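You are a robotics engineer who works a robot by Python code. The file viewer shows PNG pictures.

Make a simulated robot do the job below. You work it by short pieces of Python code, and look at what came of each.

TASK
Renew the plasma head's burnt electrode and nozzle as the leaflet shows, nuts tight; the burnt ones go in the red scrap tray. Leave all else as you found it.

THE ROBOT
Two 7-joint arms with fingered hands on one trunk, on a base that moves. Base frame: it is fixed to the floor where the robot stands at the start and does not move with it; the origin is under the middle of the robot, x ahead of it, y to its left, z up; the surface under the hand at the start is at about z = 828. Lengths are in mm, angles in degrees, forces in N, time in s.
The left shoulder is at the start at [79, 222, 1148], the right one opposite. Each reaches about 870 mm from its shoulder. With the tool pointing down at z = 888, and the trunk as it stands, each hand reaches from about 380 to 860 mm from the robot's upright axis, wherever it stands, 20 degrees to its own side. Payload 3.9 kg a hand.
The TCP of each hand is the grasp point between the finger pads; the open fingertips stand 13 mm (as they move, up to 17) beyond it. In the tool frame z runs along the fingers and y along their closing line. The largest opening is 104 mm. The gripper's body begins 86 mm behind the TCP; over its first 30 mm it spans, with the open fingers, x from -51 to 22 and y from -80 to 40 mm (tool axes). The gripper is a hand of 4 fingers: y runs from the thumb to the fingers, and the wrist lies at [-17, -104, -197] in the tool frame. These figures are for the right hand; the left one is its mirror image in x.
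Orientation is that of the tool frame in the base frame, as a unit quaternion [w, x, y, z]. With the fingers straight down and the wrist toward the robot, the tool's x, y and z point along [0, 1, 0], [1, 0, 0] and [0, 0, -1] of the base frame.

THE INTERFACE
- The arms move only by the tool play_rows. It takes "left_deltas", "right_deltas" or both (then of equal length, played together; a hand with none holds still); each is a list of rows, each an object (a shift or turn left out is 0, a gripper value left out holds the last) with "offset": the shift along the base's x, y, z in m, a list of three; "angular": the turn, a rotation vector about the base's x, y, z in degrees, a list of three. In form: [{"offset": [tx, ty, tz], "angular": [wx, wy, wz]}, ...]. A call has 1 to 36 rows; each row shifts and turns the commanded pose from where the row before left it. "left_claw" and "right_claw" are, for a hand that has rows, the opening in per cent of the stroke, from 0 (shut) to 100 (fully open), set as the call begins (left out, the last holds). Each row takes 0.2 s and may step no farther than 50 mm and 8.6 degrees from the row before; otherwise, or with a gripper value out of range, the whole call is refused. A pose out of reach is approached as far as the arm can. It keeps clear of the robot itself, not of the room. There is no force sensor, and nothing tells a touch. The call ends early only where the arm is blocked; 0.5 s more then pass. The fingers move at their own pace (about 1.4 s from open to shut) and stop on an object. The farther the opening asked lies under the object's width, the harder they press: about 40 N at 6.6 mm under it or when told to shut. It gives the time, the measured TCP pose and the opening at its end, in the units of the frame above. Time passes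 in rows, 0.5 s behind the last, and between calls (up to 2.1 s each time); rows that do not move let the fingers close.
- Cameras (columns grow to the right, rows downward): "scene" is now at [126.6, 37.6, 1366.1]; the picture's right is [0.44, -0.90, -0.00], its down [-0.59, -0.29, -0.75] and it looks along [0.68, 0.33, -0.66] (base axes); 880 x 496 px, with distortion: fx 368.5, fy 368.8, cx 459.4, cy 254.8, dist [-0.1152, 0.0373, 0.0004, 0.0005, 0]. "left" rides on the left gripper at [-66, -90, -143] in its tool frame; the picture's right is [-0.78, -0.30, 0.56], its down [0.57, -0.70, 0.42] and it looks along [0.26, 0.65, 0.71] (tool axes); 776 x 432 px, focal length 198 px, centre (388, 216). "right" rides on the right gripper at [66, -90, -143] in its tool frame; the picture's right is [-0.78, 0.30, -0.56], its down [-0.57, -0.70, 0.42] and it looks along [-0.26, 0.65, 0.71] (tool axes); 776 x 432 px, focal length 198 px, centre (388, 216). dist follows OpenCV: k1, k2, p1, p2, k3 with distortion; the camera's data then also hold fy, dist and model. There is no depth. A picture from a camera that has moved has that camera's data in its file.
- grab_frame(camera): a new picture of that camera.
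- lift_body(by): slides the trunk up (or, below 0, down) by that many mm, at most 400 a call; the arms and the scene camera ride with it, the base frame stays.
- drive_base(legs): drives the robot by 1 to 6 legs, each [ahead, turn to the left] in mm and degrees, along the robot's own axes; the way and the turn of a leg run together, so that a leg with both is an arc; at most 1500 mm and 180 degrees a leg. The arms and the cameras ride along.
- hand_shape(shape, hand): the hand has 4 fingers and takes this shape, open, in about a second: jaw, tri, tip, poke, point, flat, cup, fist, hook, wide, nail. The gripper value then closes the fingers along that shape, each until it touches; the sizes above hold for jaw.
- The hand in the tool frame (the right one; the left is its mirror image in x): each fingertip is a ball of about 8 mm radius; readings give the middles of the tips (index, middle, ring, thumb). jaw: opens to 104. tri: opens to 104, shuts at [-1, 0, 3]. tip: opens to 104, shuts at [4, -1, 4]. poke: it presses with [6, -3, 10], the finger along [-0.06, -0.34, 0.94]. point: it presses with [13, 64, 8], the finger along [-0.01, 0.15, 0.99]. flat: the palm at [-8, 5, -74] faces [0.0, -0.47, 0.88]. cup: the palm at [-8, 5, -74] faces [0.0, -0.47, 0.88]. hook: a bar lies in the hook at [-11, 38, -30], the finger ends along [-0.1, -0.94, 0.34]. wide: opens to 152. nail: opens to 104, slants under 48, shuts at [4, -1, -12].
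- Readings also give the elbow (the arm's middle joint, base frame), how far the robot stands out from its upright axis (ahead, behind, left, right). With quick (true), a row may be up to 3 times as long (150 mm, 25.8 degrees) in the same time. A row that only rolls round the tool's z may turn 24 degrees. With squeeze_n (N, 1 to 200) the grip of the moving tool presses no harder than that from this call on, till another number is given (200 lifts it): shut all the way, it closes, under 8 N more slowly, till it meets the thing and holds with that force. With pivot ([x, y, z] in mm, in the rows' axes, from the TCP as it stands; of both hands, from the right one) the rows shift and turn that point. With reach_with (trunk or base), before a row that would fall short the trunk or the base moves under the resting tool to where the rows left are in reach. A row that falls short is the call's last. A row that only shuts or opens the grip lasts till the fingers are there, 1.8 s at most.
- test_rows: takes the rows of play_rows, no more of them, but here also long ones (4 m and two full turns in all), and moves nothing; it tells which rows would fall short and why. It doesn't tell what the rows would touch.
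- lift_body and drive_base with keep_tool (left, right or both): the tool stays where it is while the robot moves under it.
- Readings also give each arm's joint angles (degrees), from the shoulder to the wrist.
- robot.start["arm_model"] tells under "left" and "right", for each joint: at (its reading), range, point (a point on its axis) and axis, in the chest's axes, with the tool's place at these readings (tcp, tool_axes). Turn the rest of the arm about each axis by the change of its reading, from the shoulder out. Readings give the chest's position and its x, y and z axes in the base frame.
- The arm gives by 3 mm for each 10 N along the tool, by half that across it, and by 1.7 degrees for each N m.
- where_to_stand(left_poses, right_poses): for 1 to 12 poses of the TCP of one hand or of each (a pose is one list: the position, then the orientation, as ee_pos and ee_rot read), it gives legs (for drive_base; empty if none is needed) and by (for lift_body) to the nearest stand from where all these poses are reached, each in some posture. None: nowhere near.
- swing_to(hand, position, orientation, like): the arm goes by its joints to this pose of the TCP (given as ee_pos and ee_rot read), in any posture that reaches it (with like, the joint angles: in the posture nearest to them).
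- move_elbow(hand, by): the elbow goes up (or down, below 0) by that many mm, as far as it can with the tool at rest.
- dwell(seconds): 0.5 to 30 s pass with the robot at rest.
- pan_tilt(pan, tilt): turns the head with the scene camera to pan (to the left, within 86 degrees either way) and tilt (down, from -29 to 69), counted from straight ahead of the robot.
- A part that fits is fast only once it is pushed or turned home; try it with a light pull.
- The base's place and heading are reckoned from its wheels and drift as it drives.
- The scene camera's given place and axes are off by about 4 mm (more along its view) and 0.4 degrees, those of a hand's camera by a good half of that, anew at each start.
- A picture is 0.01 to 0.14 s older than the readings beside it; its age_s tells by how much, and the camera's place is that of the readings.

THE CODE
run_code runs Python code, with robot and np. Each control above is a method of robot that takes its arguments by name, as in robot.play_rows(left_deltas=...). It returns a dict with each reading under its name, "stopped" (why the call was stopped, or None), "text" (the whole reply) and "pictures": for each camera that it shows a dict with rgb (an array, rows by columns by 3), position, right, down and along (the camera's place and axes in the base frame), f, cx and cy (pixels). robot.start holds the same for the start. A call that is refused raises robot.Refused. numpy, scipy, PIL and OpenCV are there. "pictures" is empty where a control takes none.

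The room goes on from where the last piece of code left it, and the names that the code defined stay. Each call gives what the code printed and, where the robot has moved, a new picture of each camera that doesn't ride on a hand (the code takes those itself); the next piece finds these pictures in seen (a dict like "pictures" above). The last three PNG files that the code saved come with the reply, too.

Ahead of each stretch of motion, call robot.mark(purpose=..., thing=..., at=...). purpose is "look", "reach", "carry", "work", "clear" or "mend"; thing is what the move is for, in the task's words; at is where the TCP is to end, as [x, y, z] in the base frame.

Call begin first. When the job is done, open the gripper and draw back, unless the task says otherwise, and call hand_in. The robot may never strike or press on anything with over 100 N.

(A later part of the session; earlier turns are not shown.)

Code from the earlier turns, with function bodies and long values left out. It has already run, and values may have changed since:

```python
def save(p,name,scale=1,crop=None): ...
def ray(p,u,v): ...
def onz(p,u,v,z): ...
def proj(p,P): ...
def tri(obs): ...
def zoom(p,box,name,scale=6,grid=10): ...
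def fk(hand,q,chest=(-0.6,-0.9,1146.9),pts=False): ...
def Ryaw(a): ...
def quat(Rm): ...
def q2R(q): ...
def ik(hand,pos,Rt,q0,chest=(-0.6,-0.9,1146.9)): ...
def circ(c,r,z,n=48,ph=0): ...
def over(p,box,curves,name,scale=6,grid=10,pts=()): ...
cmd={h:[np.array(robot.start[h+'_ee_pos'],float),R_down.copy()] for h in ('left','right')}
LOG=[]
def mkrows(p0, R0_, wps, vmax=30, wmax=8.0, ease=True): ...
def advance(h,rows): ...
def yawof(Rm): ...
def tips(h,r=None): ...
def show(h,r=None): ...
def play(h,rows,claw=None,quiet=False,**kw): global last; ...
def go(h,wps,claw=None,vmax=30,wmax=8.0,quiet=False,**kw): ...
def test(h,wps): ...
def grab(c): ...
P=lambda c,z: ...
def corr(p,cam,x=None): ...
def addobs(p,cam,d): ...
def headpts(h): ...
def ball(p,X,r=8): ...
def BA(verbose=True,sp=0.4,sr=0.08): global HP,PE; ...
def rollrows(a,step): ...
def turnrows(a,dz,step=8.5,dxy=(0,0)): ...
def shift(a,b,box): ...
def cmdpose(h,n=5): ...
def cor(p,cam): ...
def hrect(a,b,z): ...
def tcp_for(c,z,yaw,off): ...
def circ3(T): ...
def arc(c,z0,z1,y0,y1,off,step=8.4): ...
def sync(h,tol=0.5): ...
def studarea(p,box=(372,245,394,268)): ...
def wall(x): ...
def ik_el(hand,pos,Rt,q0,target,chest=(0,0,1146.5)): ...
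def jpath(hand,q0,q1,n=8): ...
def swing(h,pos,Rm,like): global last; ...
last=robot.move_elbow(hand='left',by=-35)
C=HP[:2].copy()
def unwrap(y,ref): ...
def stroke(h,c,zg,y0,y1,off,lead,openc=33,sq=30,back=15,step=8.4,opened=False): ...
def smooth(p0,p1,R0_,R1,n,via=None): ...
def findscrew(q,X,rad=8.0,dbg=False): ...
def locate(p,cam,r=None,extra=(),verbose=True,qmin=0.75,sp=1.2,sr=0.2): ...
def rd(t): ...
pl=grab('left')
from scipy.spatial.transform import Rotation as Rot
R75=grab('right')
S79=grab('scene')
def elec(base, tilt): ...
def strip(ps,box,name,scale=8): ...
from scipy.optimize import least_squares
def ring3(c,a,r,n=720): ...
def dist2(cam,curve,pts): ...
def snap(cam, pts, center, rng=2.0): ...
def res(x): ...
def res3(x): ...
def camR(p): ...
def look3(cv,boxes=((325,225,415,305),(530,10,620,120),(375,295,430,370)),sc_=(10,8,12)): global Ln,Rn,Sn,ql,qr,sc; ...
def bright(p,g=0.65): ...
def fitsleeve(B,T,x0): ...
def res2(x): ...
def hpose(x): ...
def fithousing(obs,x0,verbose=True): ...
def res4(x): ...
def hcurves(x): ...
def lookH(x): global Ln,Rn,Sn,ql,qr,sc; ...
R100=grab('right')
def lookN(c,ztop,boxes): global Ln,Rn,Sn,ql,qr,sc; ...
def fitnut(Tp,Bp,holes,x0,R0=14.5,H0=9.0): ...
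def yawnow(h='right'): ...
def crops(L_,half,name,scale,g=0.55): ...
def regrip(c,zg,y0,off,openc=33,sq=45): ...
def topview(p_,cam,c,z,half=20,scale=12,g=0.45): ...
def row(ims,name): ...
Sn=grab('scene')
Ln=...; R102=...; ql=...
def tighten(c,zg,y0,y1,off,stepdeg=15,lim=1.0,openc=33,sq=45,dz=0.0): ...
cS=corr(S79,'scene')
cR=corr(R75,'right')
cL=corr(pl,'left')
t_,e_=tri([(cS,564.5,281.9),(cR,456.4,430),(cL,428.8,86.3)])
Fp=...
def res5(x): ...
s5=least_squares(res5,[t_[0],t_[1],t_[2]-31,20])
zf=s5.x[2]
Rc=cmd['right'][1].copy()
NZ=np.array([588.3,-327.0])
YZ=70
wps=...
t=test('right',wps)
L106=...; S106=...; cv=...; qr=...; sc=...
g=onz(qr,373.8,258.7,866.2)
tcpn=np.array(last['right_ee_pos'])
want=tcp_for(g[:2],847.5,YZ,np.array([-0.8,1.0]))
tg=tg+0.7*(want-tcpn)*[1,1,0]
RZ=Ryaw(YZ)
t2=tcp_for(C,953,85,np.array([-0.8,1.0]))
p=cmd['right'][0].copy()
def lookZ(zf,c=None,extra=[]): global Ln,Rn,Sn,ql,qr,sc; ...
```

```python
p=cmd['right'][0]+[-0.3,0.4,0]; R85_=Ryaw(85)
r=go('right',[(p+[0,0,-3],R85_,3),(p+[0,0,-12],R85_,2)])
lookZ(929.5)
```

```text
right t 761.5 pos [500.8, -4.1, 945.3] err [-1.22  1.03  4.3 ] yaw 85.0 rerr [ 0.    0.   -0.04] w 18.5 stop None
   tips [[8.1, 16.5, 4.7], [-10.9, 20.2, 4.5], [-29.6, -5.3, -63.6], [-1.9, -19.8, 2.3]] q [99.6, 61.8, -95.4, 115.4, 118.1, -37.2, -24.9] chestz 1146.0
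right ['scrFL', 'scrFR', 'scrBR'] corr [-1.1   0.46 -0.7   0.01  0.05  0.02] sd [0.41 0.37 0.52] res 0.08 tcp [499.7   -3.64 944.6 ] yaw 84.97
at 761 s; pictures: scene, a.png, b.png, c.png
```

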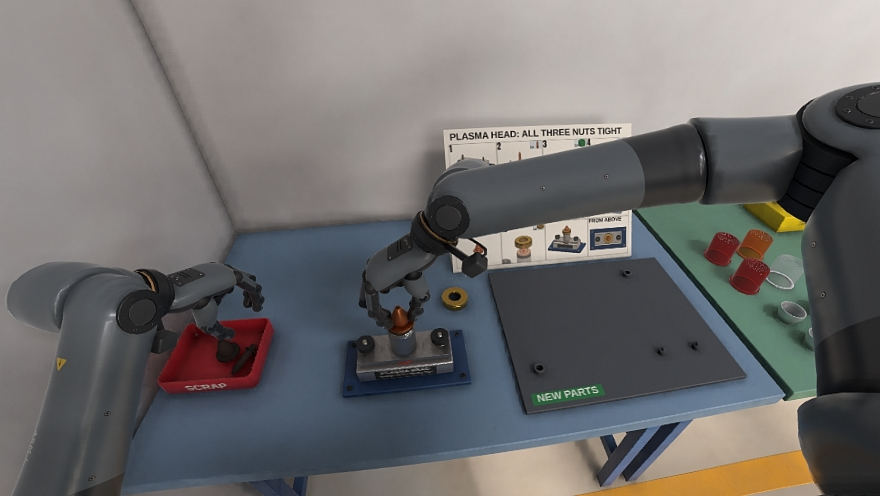

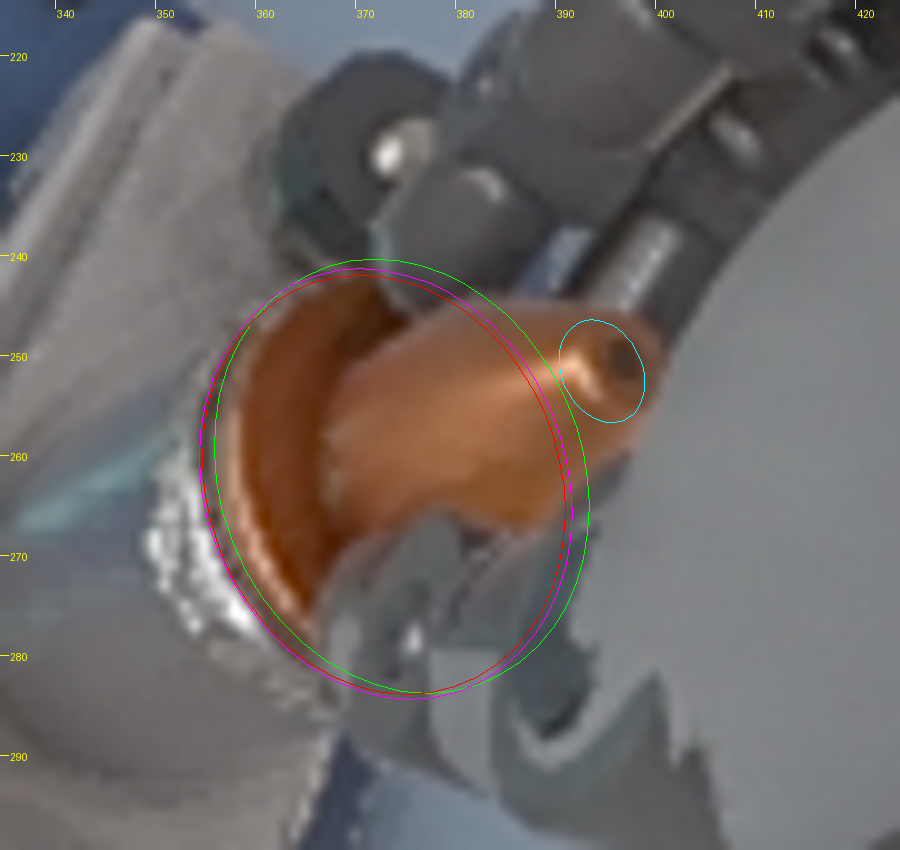

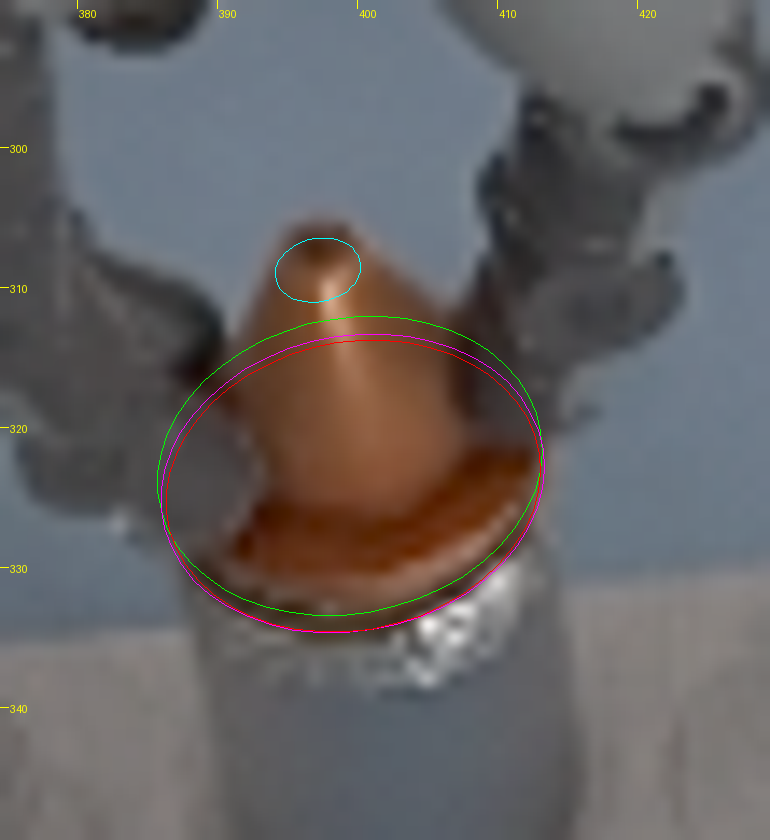

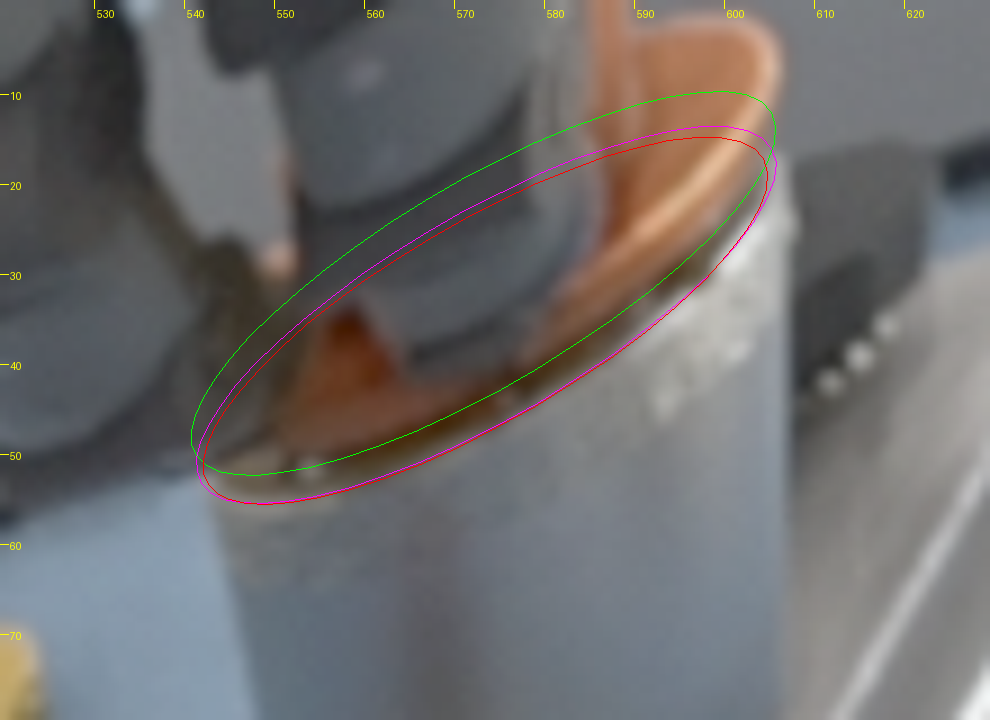

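```python
R108,S108,L108=Rn,Sn,Ln
ql6=locate(L106,'left',verbose=False); sc6=locate(S106,'scene',verbose=False)
q102=locate(R102,'right',verbose=False); q100=locate(R100,'right',verbose=False)
cv=[circ(C,21.2,926),circ(C,17.5,926)]
over(bright(ql6),(530,5,620,70),cv,'a.png',scale=12); over(bright(sc6),(380,308,420,342),cv,'b.png',scale=22)
over(bright(q102),(0,0,210,170),cv,'c.png',scale=5)
```

```text
at 761 s; pictures: a.png, b.png, c.png
```

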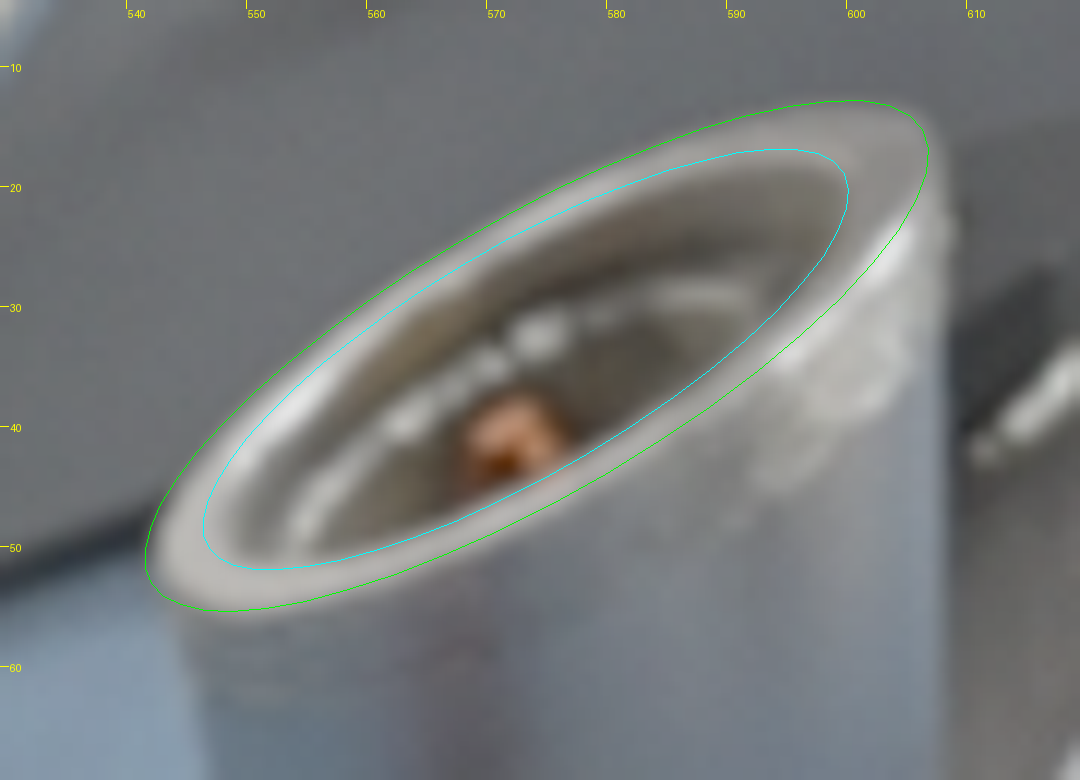

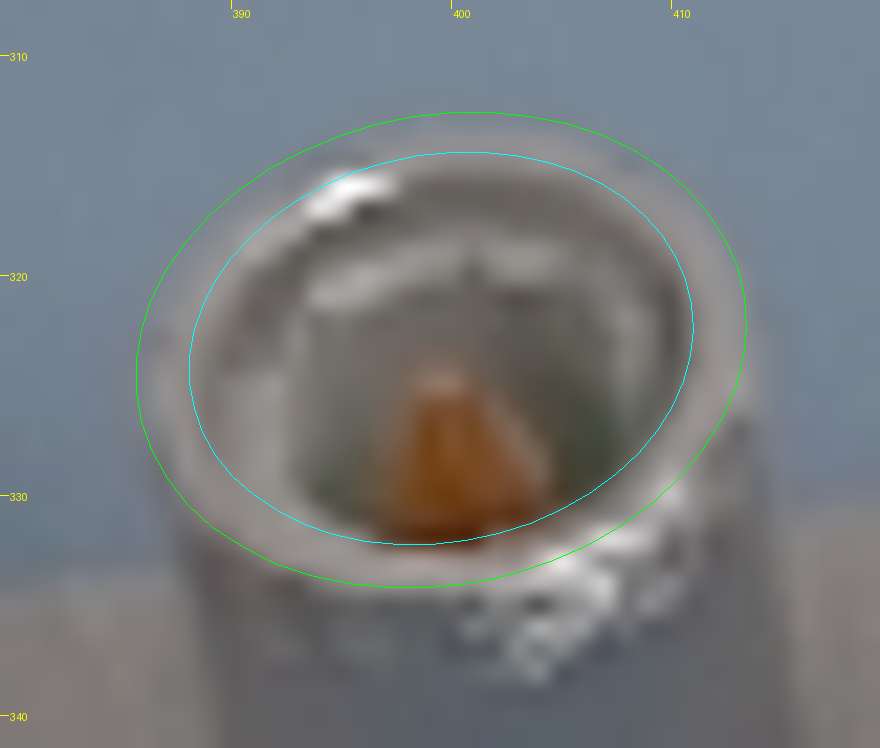

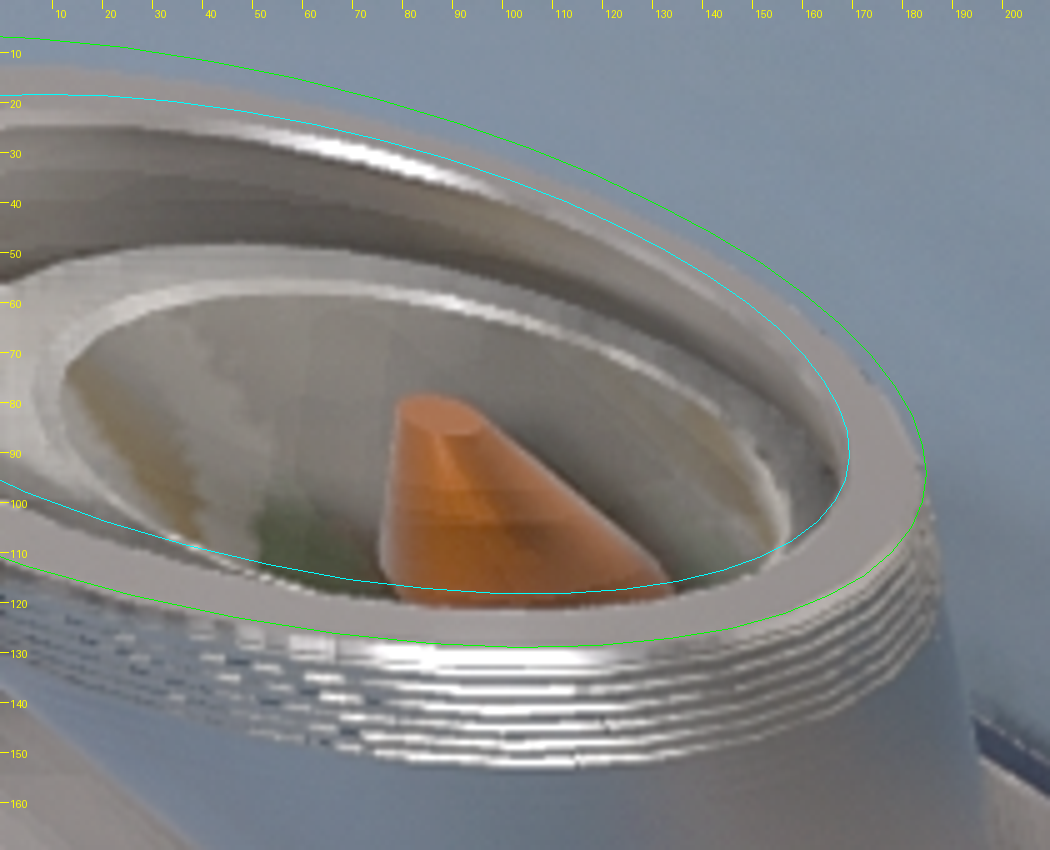

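```python
sync('right')
p=cmd['right'][0].copy(); print(p)
robot.mark(purpose='work',thing='new nozzle',at=[float(p[0]-1.2),float(p[1]),941.5])
r=go('right',[(p+[0,0,3.0],R85_,3),(p+[-1.4,-0.3,3.0],R85_,0.7),(p+[-1.2,-0.3,-1.0],R85_,1.4)])
lookZ(929.5,np.array([502.5,-4.8]))
```

```text
[502.02  -5.13 941.  ]
right t 763.0 pos [500.3, -4.3, 945.2] err [-0.52  1.13  5.2 ] yaw 85.0 rerr [ 0.    0.   -0.04] w 18.5 stop None
   tips [[8.1, 16.5, 4.7], [-10.9, 20.2, 4.5], [-29.6, -5.3, -63.6], [-1.6, -18.7, 2.9]] q [99.4, 61.8, -95.3, 115.6, 117.9, -37.2, -24.7] chestz 1146.0
right ['scrFL', 'scrFR', 'scrBR'] corr [ 0.65 -0.12 -1.06  0.03 -0.01 -0.02] sd [0.41 0.37 0.52] res 0.11 tcp [500.95  -4.42 944.14] yaw 84.94
at 763 s; pictures: scene, a.png, b.png, c.png
```

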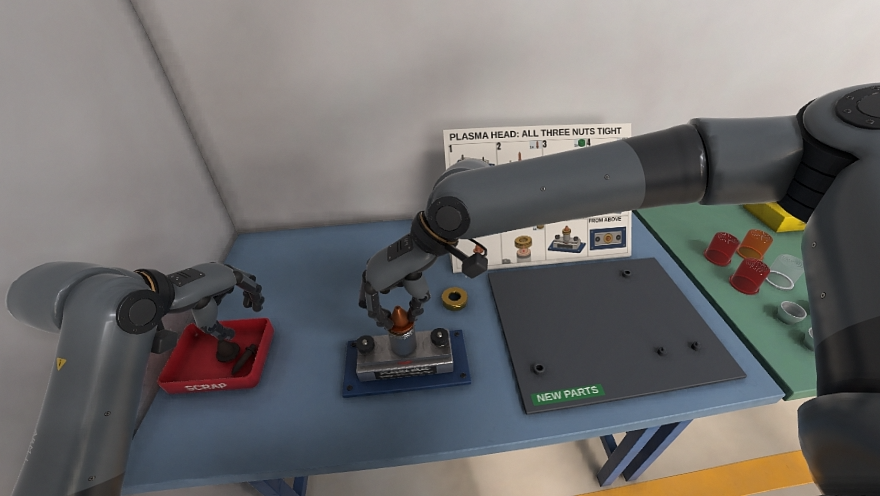

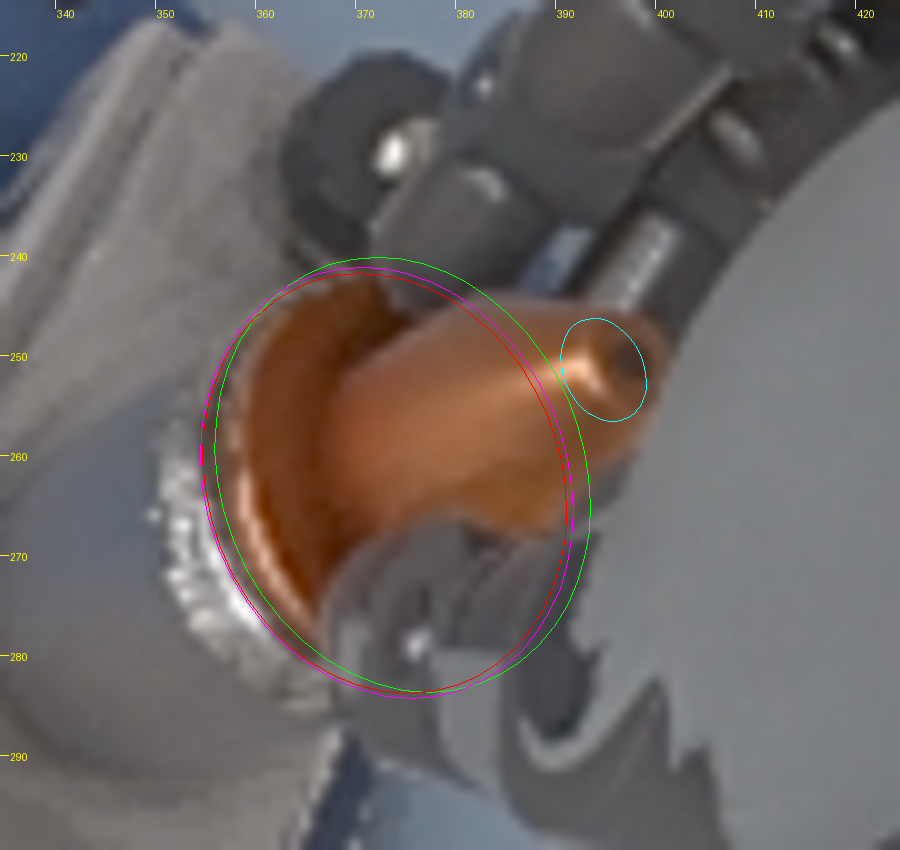

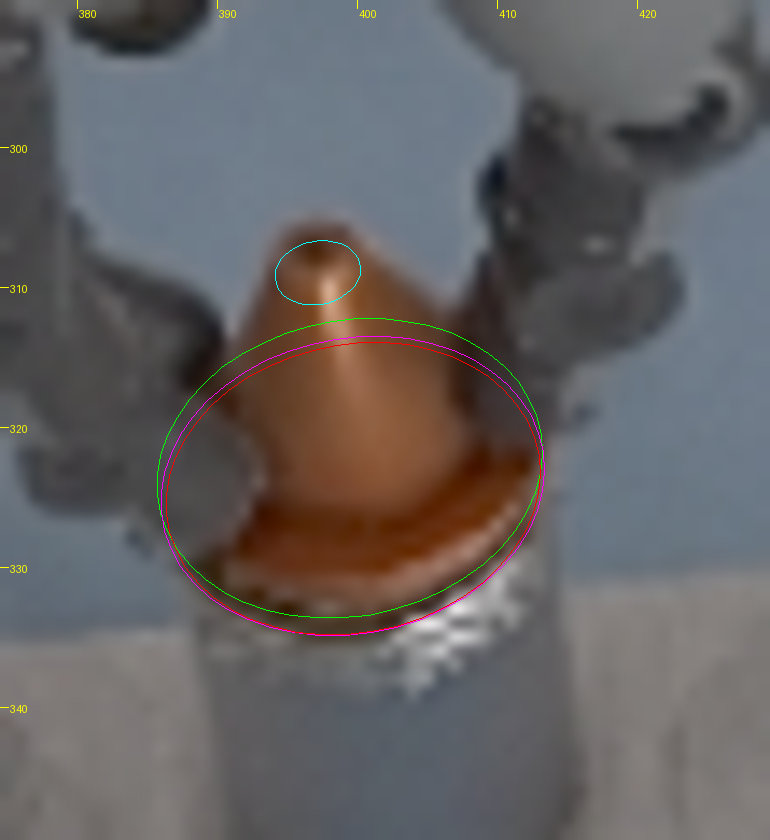

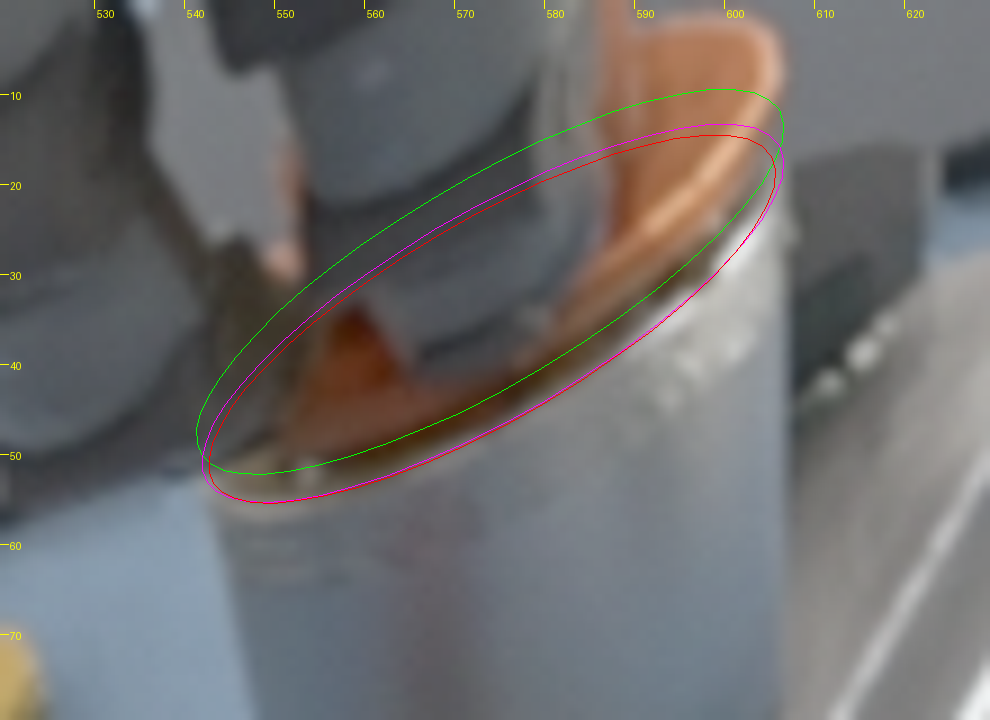

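```python
def fitnoz(Fp,tipsobs,x0):
    def res(x):
        a=np.array([x[3],x[4],1]);a=a/np.linalg.norm(a);o=[]
        for (c_,pts) in Fp: o+=list(dist2(c_,ring3(x[:3],a,x[5],90),pts))
        for (c_,u,v) in tipsobs: o+=list(1.5*(np.asarray(proj(c_,(x[:3]+a*x[6])[None]))[0]-[u,v]))
        return np.array(o+[(x[5]-20.8)*1,(x[6]-31.3)*0.7])
    s=least_squares(res,list(x0)+[0,0,21,31.3]); x=s.x; a=np.array([x[3],x[4],1]);a=a/np.linalg.norm(a)
    print('flange top',x[:3],'spigot end',x[:3]-7*a,'tilt deg',np.degrees(x[3:5]),'R,H',x[5:],'res',np.abs(s.fun).max()); return x
Fp=[(ql,[(606,6),(603,2.2),(597,1.7),(603.5,12),(597,19.7),(589.5,26),(568,42.5),(558,46.3),(551.5,47)]),(qr,[(358.3,255),(358.7,263),(361,270),(364.8,276),(360.5,247.5),(366,243)]),(sc,[(392,331),(399,332),(406,329.3),(411,325)])]
x=fitnoz(Fp,[(qr,396.8,251),(sc,397.2,307.4)],[503,-5,933])
a=np.array([x[3],x[4],1]);a/=np.linalg.norm(a)
CT=np.array([502.5,-4.8])
cv=[ring3(x[:3],a,x[5],60),ring3(x[:3]+a*x[6],a,4.5,60),ring3(x[:3]-3*a,a,x[5],60),circ(CT,21.3,926)]
over(bright(qr),(335,215,425,300),cv,'a.png',scale=10); over(bright(sc),(375,290,430,350),cv,'b.png',scale=14); over(bright(ql),(520,0,630,80),cv,'c.png',scale=9)
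Tp=[(ql6,[(548.3,48),(553,51.6),(565,48.7),(580,41),(595,29),(600.3,21),(595,17.7),(583,20.5),(566,29.5)]),(sc6,[(388.8,325),(392,330.5),(399,332.7),(406,330.7),(410.8,323),(407,316.5),(400,315)])]
def res6(x):
    o=[]
    for c_,pts in Tp: o+=list(dist2(c_,ring3(x[:3],[0,0,1],x[3],90),pts))
    return np.array(o)
s6=least_squares(res6,[503,-5,926,17]); print('tube inner',s6.x,np.abs(s6.fun).max())
```

```text
flange top [502.29  -6.43 933.39] spigot end [502.03  -6.82 926.41] tilt deg [2.13 3.2 ] R,H [20.34 29.75] res 1.3576728842131782
tube inner [502.69  -5.01 925.45  16.81] 0.6268037941909136
at 763 s; pictures: a.png, b.png, c.png
```

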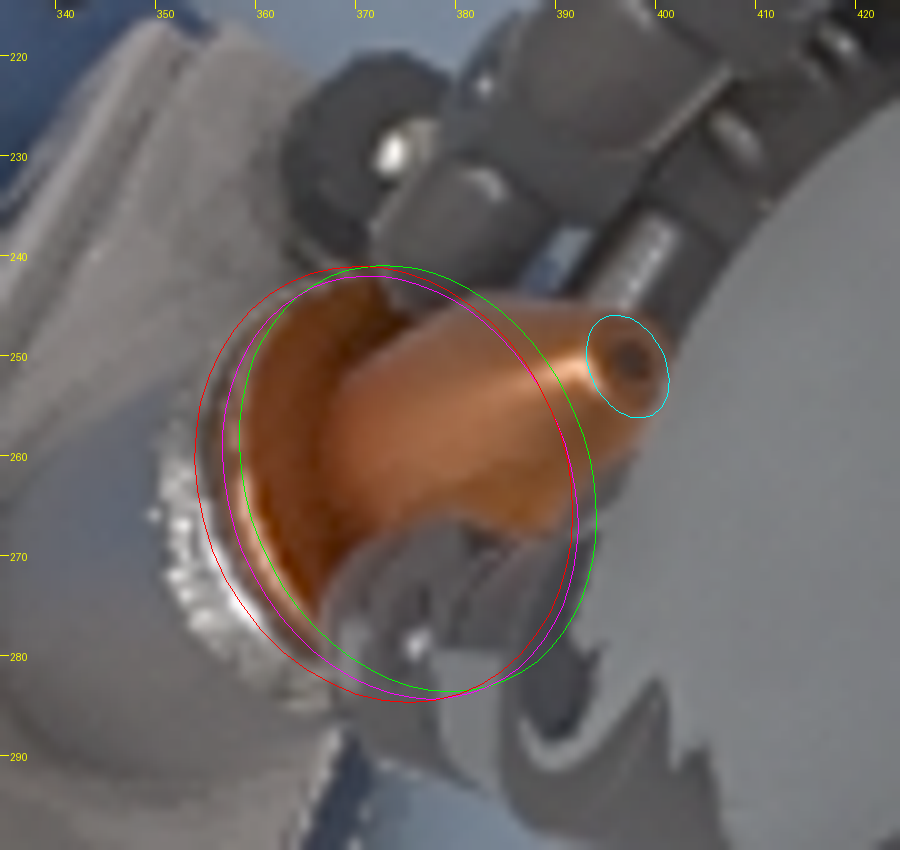

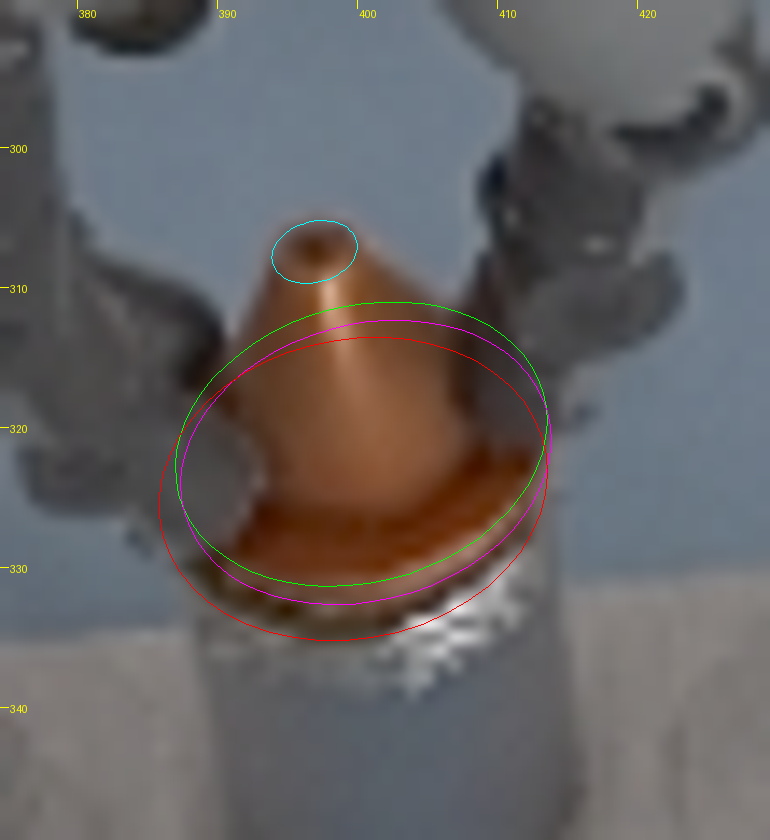

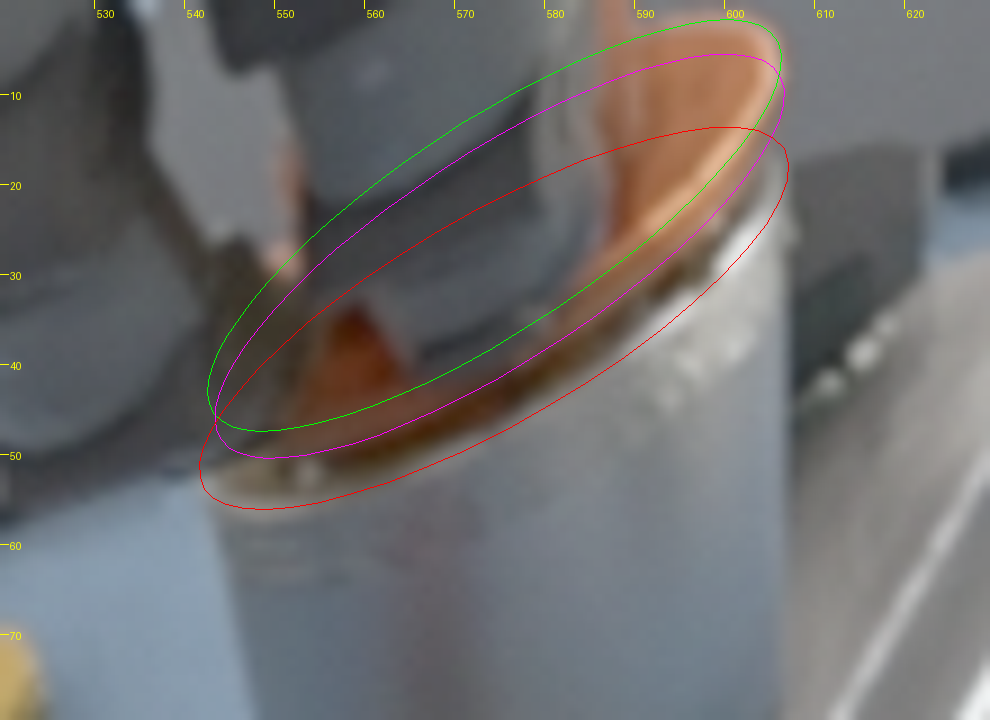

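```python
p=cmd['right'][0].copy()
robot.mark(purpose='mend',thing='new nozzle',at=[float(p[0]+0.7),float(p[1]+2),946.])
r=go('right',[(p+[0,0.3,6.0],R85_,3),(p+[0.7,2.0,6.3],R85_,1.5)])
CT=np.array([502.65,-4.95])
lookZ(934,CT)
```

```text
right t 764.3 pos [502.5, -2.5, 946.1] err [ 0.98  0.93 -0.2 ] yaw 85.0 rerr [-0.11  0.12 -0.04] w 18.5 stop None
   tips [[7.7, 17.1, 4.9], [-10.9, 20.2, 4.5], [-29.6, -5.3, -63.6], [-1.6, -18.7, 2.9]] q [99.4, 61.6, -94.9, 115.4, 118.1, -37.6, -24.6] chestz 1146.5
right ['scrFR', 'scrBR'] corr [-0.91 -0.15 -0.11 -0.    0.05 -0.09] sd [0.46 0.4  0.84] res 0.05 tcp [501.59  -2.65 945.99] yaw 84.87
at 764 s; pictures: scene, a.png, b.png, c.png
```

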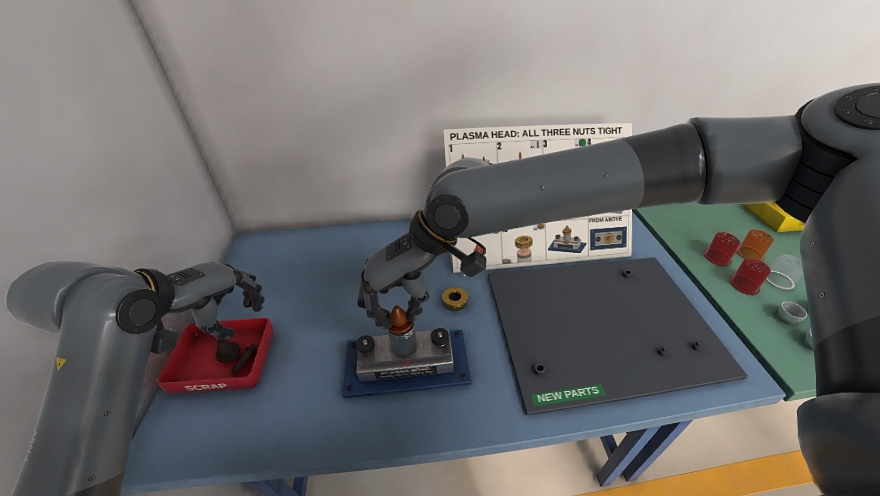

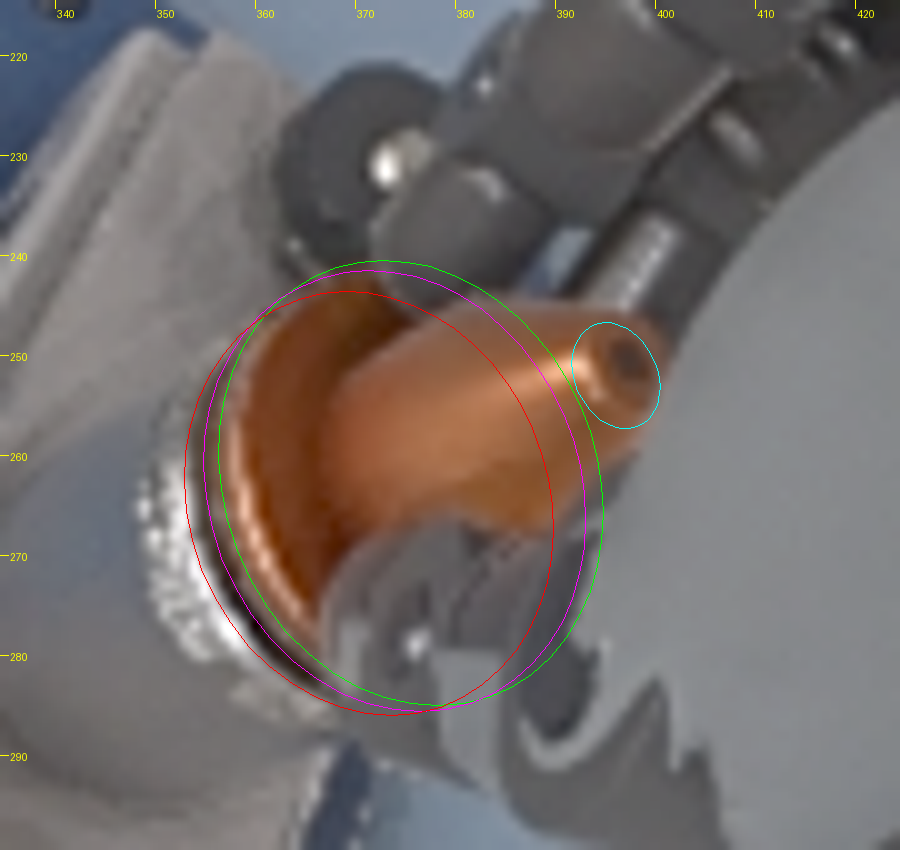

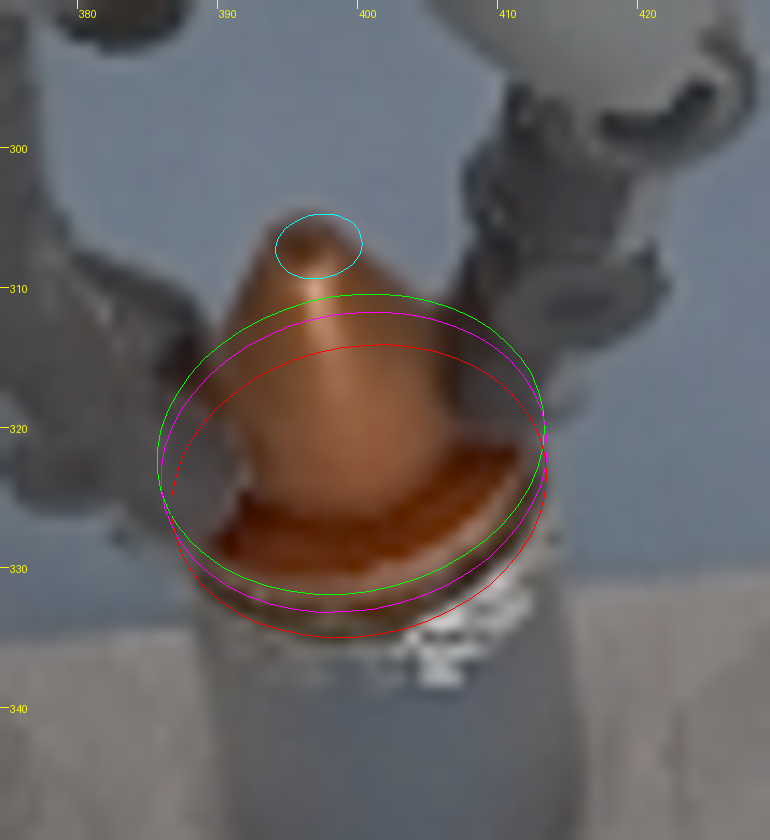

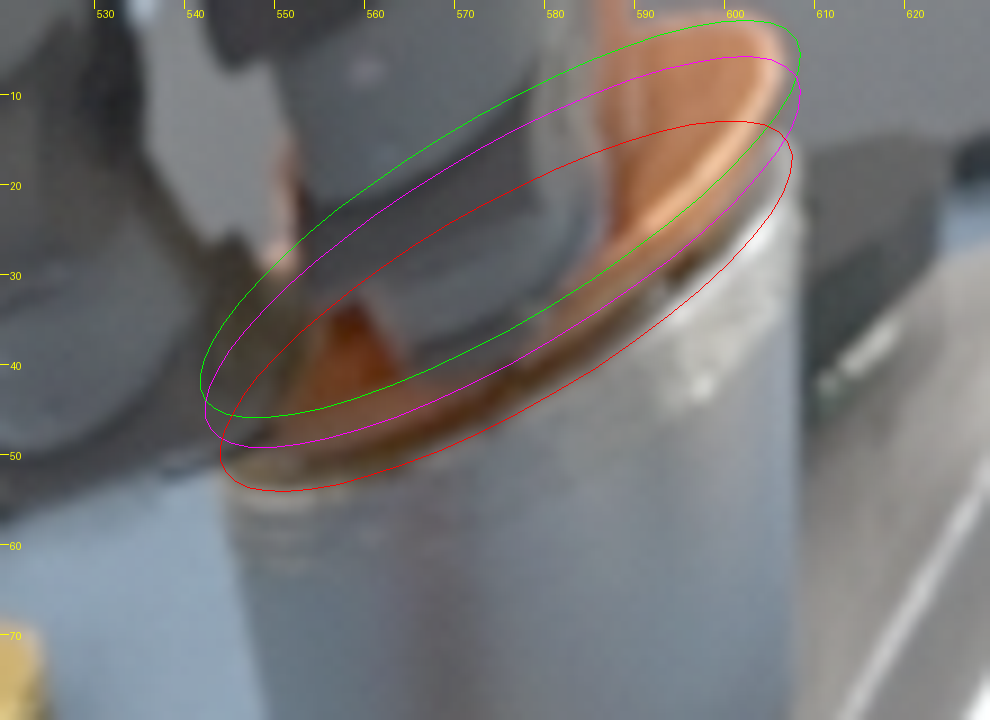

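```python
Fp=[(ql,[(606.2,6),(603,2),(597,1.5),(603.5,12),(597,19.7),(589.5,26),(568,42.5),(558,46.3),(551.5,47)]),(qr,[(358.3,255),(358.7,263),(361,270),(364.8,276),(360.5,247.5),(366,243)]),(sc,[(391,330.4),(398,331.3),(405,328.7),(410.3,324.3)])]
x=fitnoz(Fp,[(qr,397,250.7),(sc,395.9,306.7)],[503,-5,933])
print(cmd['right'][0],cmdpose('right'))
```

```text
flange top [503.02  -4.28 934.02] spigot end [502.71  -4.68 927.03] tilt deg [2.5 3.3] R,H [20.34 30.24] res 1.093335125975075
[501.52  -3.43 946.3 ] [501.79  -3.41 946.38]
at 764 s; pictures: scene
```

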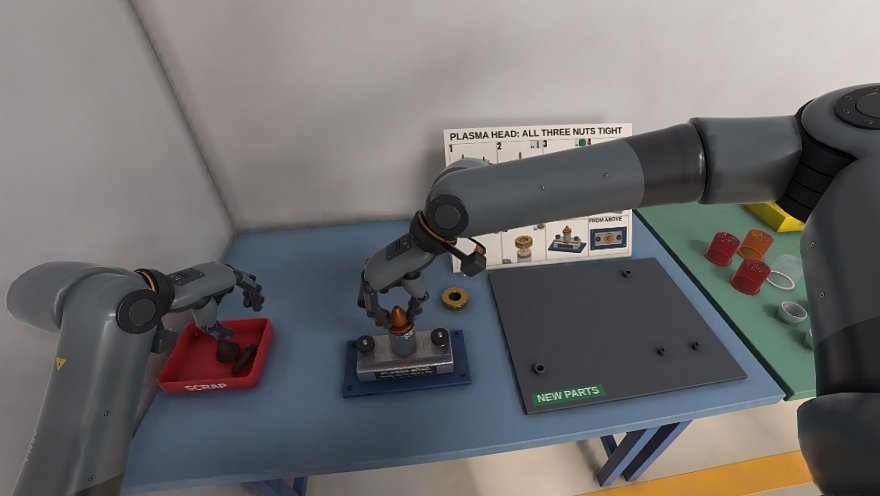

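```python
Q=Rot.from_rotvec(np.radians([2.6,-2.0,0])).as_matrix()
arm=np.array([-0.7,2.0,19.0]); d=Q@arm-arm
RZ2=Q@cmd['right'][1]; p=cmd['right'][0]+d+[0,-0.15,0]
robot.mark(purpose='work',thing='new nozzle',at=[float(p[0]),float(p[1]),941.5])
r=go('right',[(p+[0,0,-0.3],RZ2,1.5,1.8),(p+[0,0,-7],RZ2,1.4)])
lookZ(929,CT)
```

```text
right t 766.0 pos [501.1, -4.2, 941.1] err [0.25 0.24 1.76] yaw 85.1 rerr [0.08 0.28 0.08] w 18.5 stop None
   tips [[8.3, 15.9, 5.6], [-10.9, 20.2, 4.5], [-29.6, -5.3, -63.6], [-1.6, -18.7, 2.9]] q [97.7, 63.6, -95.1, 117.6, 116.2, -33.6, -25.6] chestz 1146.6
right ['scrFL', 'scrFR', 'scrBR'] corr [ 1.16 -1.01 -0.85 -0.02 -0.04 -0.1 ] sd [0.4  0.34 0.5 ] res 0.11 tcp [502.26  -5.21 940.25] yaw 85.01
at 766 s; pictures: scene, a.png, b.png, c.png
```

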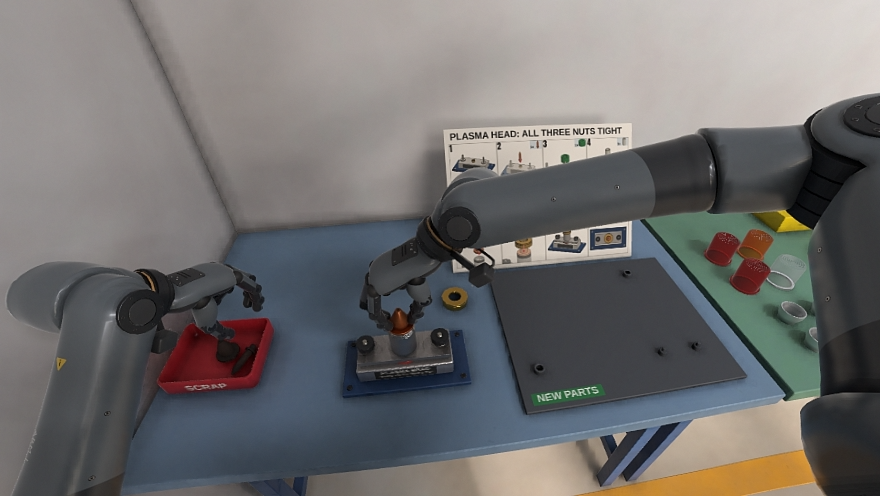

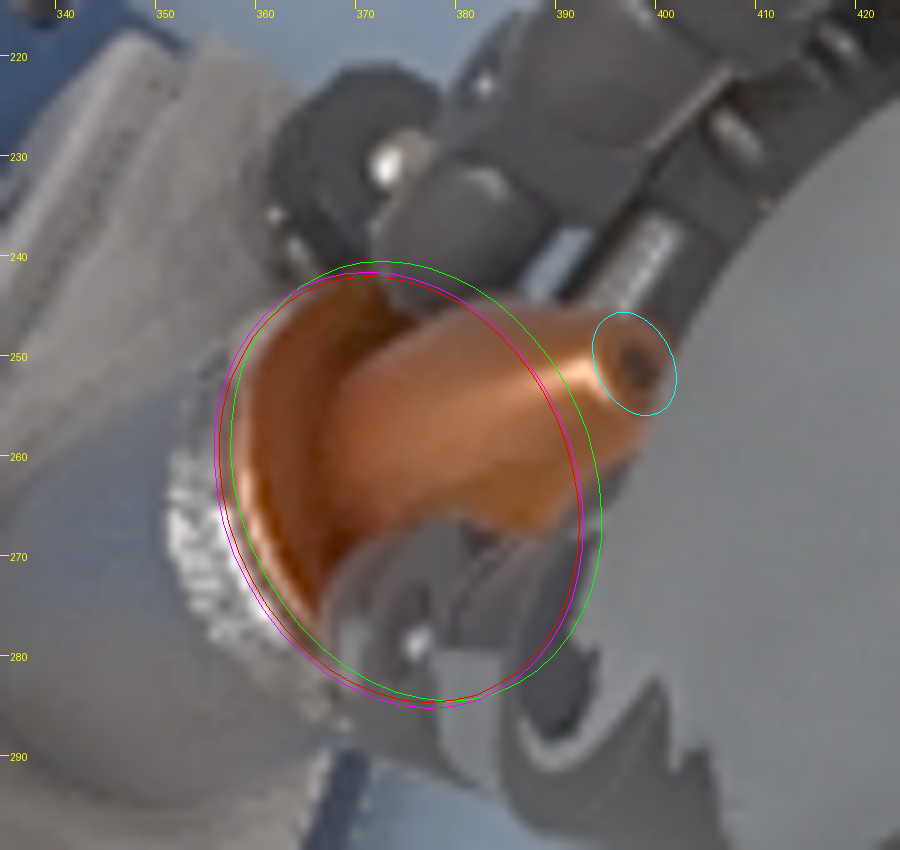

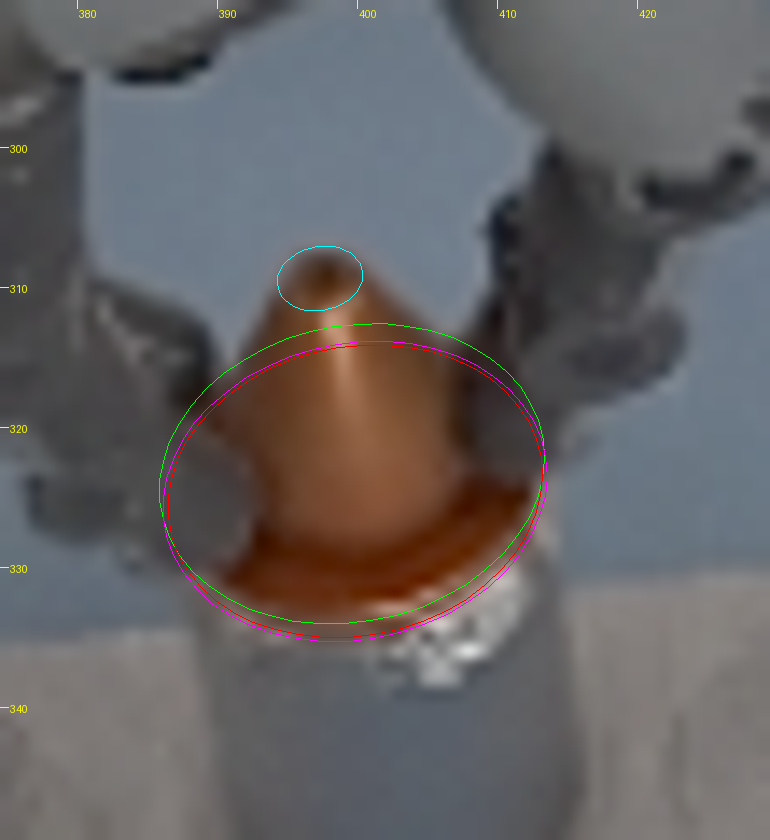

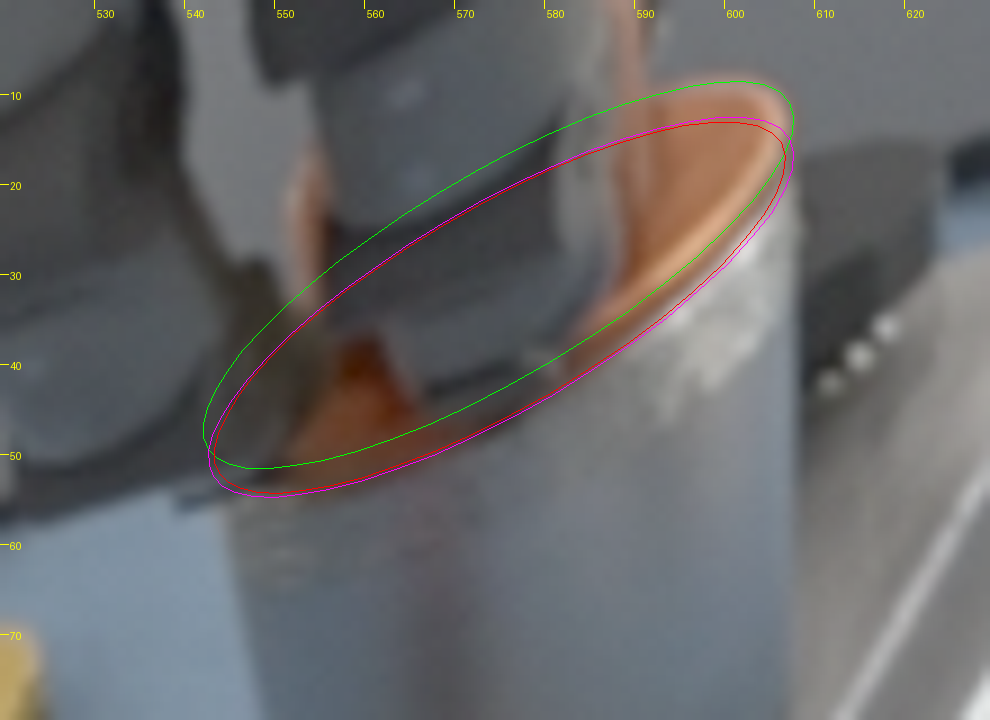

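```python
p=cmd['right'][0].copy()
robot.mark(purpose='clear',thing='new nozzle',at=[float(p[0]),float(p[1]),980.])
r=go('right',[(p+[0,0,1.5],RZ2,2),(p+[0,0,1.8],RZ2,2)],claw=45,quiet=True)
robot.mark(purpose='reach',thing='brass nut',at=[630.1,-115.4,832.9])
R80_=Ryaw(80)
r=go('right',[(p+[0.5,0,20],RZ2,12),(np.array([506,-7,980.]),Ryaw(84),18),(np.array([590,-80,965.]),Ryaw(82),30),(np.array([628,-114,900.]),R80_,28),(np.array([630.1,-115.4,860.]),R80_,16)],claw=63)
R110=grab('right'); S110=grab('scene'); L110=grab('left')
qr=locate(R110,'right'); sc=locate(S110,'scene'); ql=locate(L110,'left')
BN=np.array([630.5,-114.5])
over(bright(qr),(325,215,420,305),[circ(BN,25,835.3),circ(BN,12.5,835.3),circ(BN,25,822.3)],'a.png',scale=10)
cv=[circ(CT,21,929),circ(CT,4.5,960.3),circ(CT,21.3,926)]
over(bright(sc),(375,290,430,350),cv,'b.png',scale=14); over(bright(ql),(520,0,630,80),cv,'c.png',scale=9)
```

```text
right t 770.1 pos [630.7, -115.3, 859.7] err [ 0.6  0.1 -0.3] yaw 80.2 rerr [0.27 0.44 0.24] w 65.0 stop None
   tips [[10.8, 40.2, 4.0], [-11.2, 39.9, 4.0], [-29.3, -6.7, -54.0], [0.8, -41.5, 2.1]] q [82.2, 54.5, -88.2, 81.0, 128.0, -48.4, -53.9] chestz 1143.2
right ['scrBR'] corr [ 0.41 -0.2  -0.14 -0.   -0.01  0.01] sd [0.25 0.65 1.07] res 0.02 tcp [ 631.11 -115.5   859.56] yaw 80.25
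scene ['scrFL', 'scrFR', 'scrBR'] corr [ 0.16  0.21 -0.06  0.03 -0.03 -0.02] sd [1.01 1.05 1.  ] res 0.18 tcp None yaw 0.00
left ['scrFL', 'scrBL'] corr [-0.06 -0.42  0.21 -0.03  0.08  0.12] sd [0.54 0.61 0.81] res 0.16 tcp [560.24 244.38 933.81] yaw -33.25
at 770 s; pictures: scene, a.png, b.png, c.png
```

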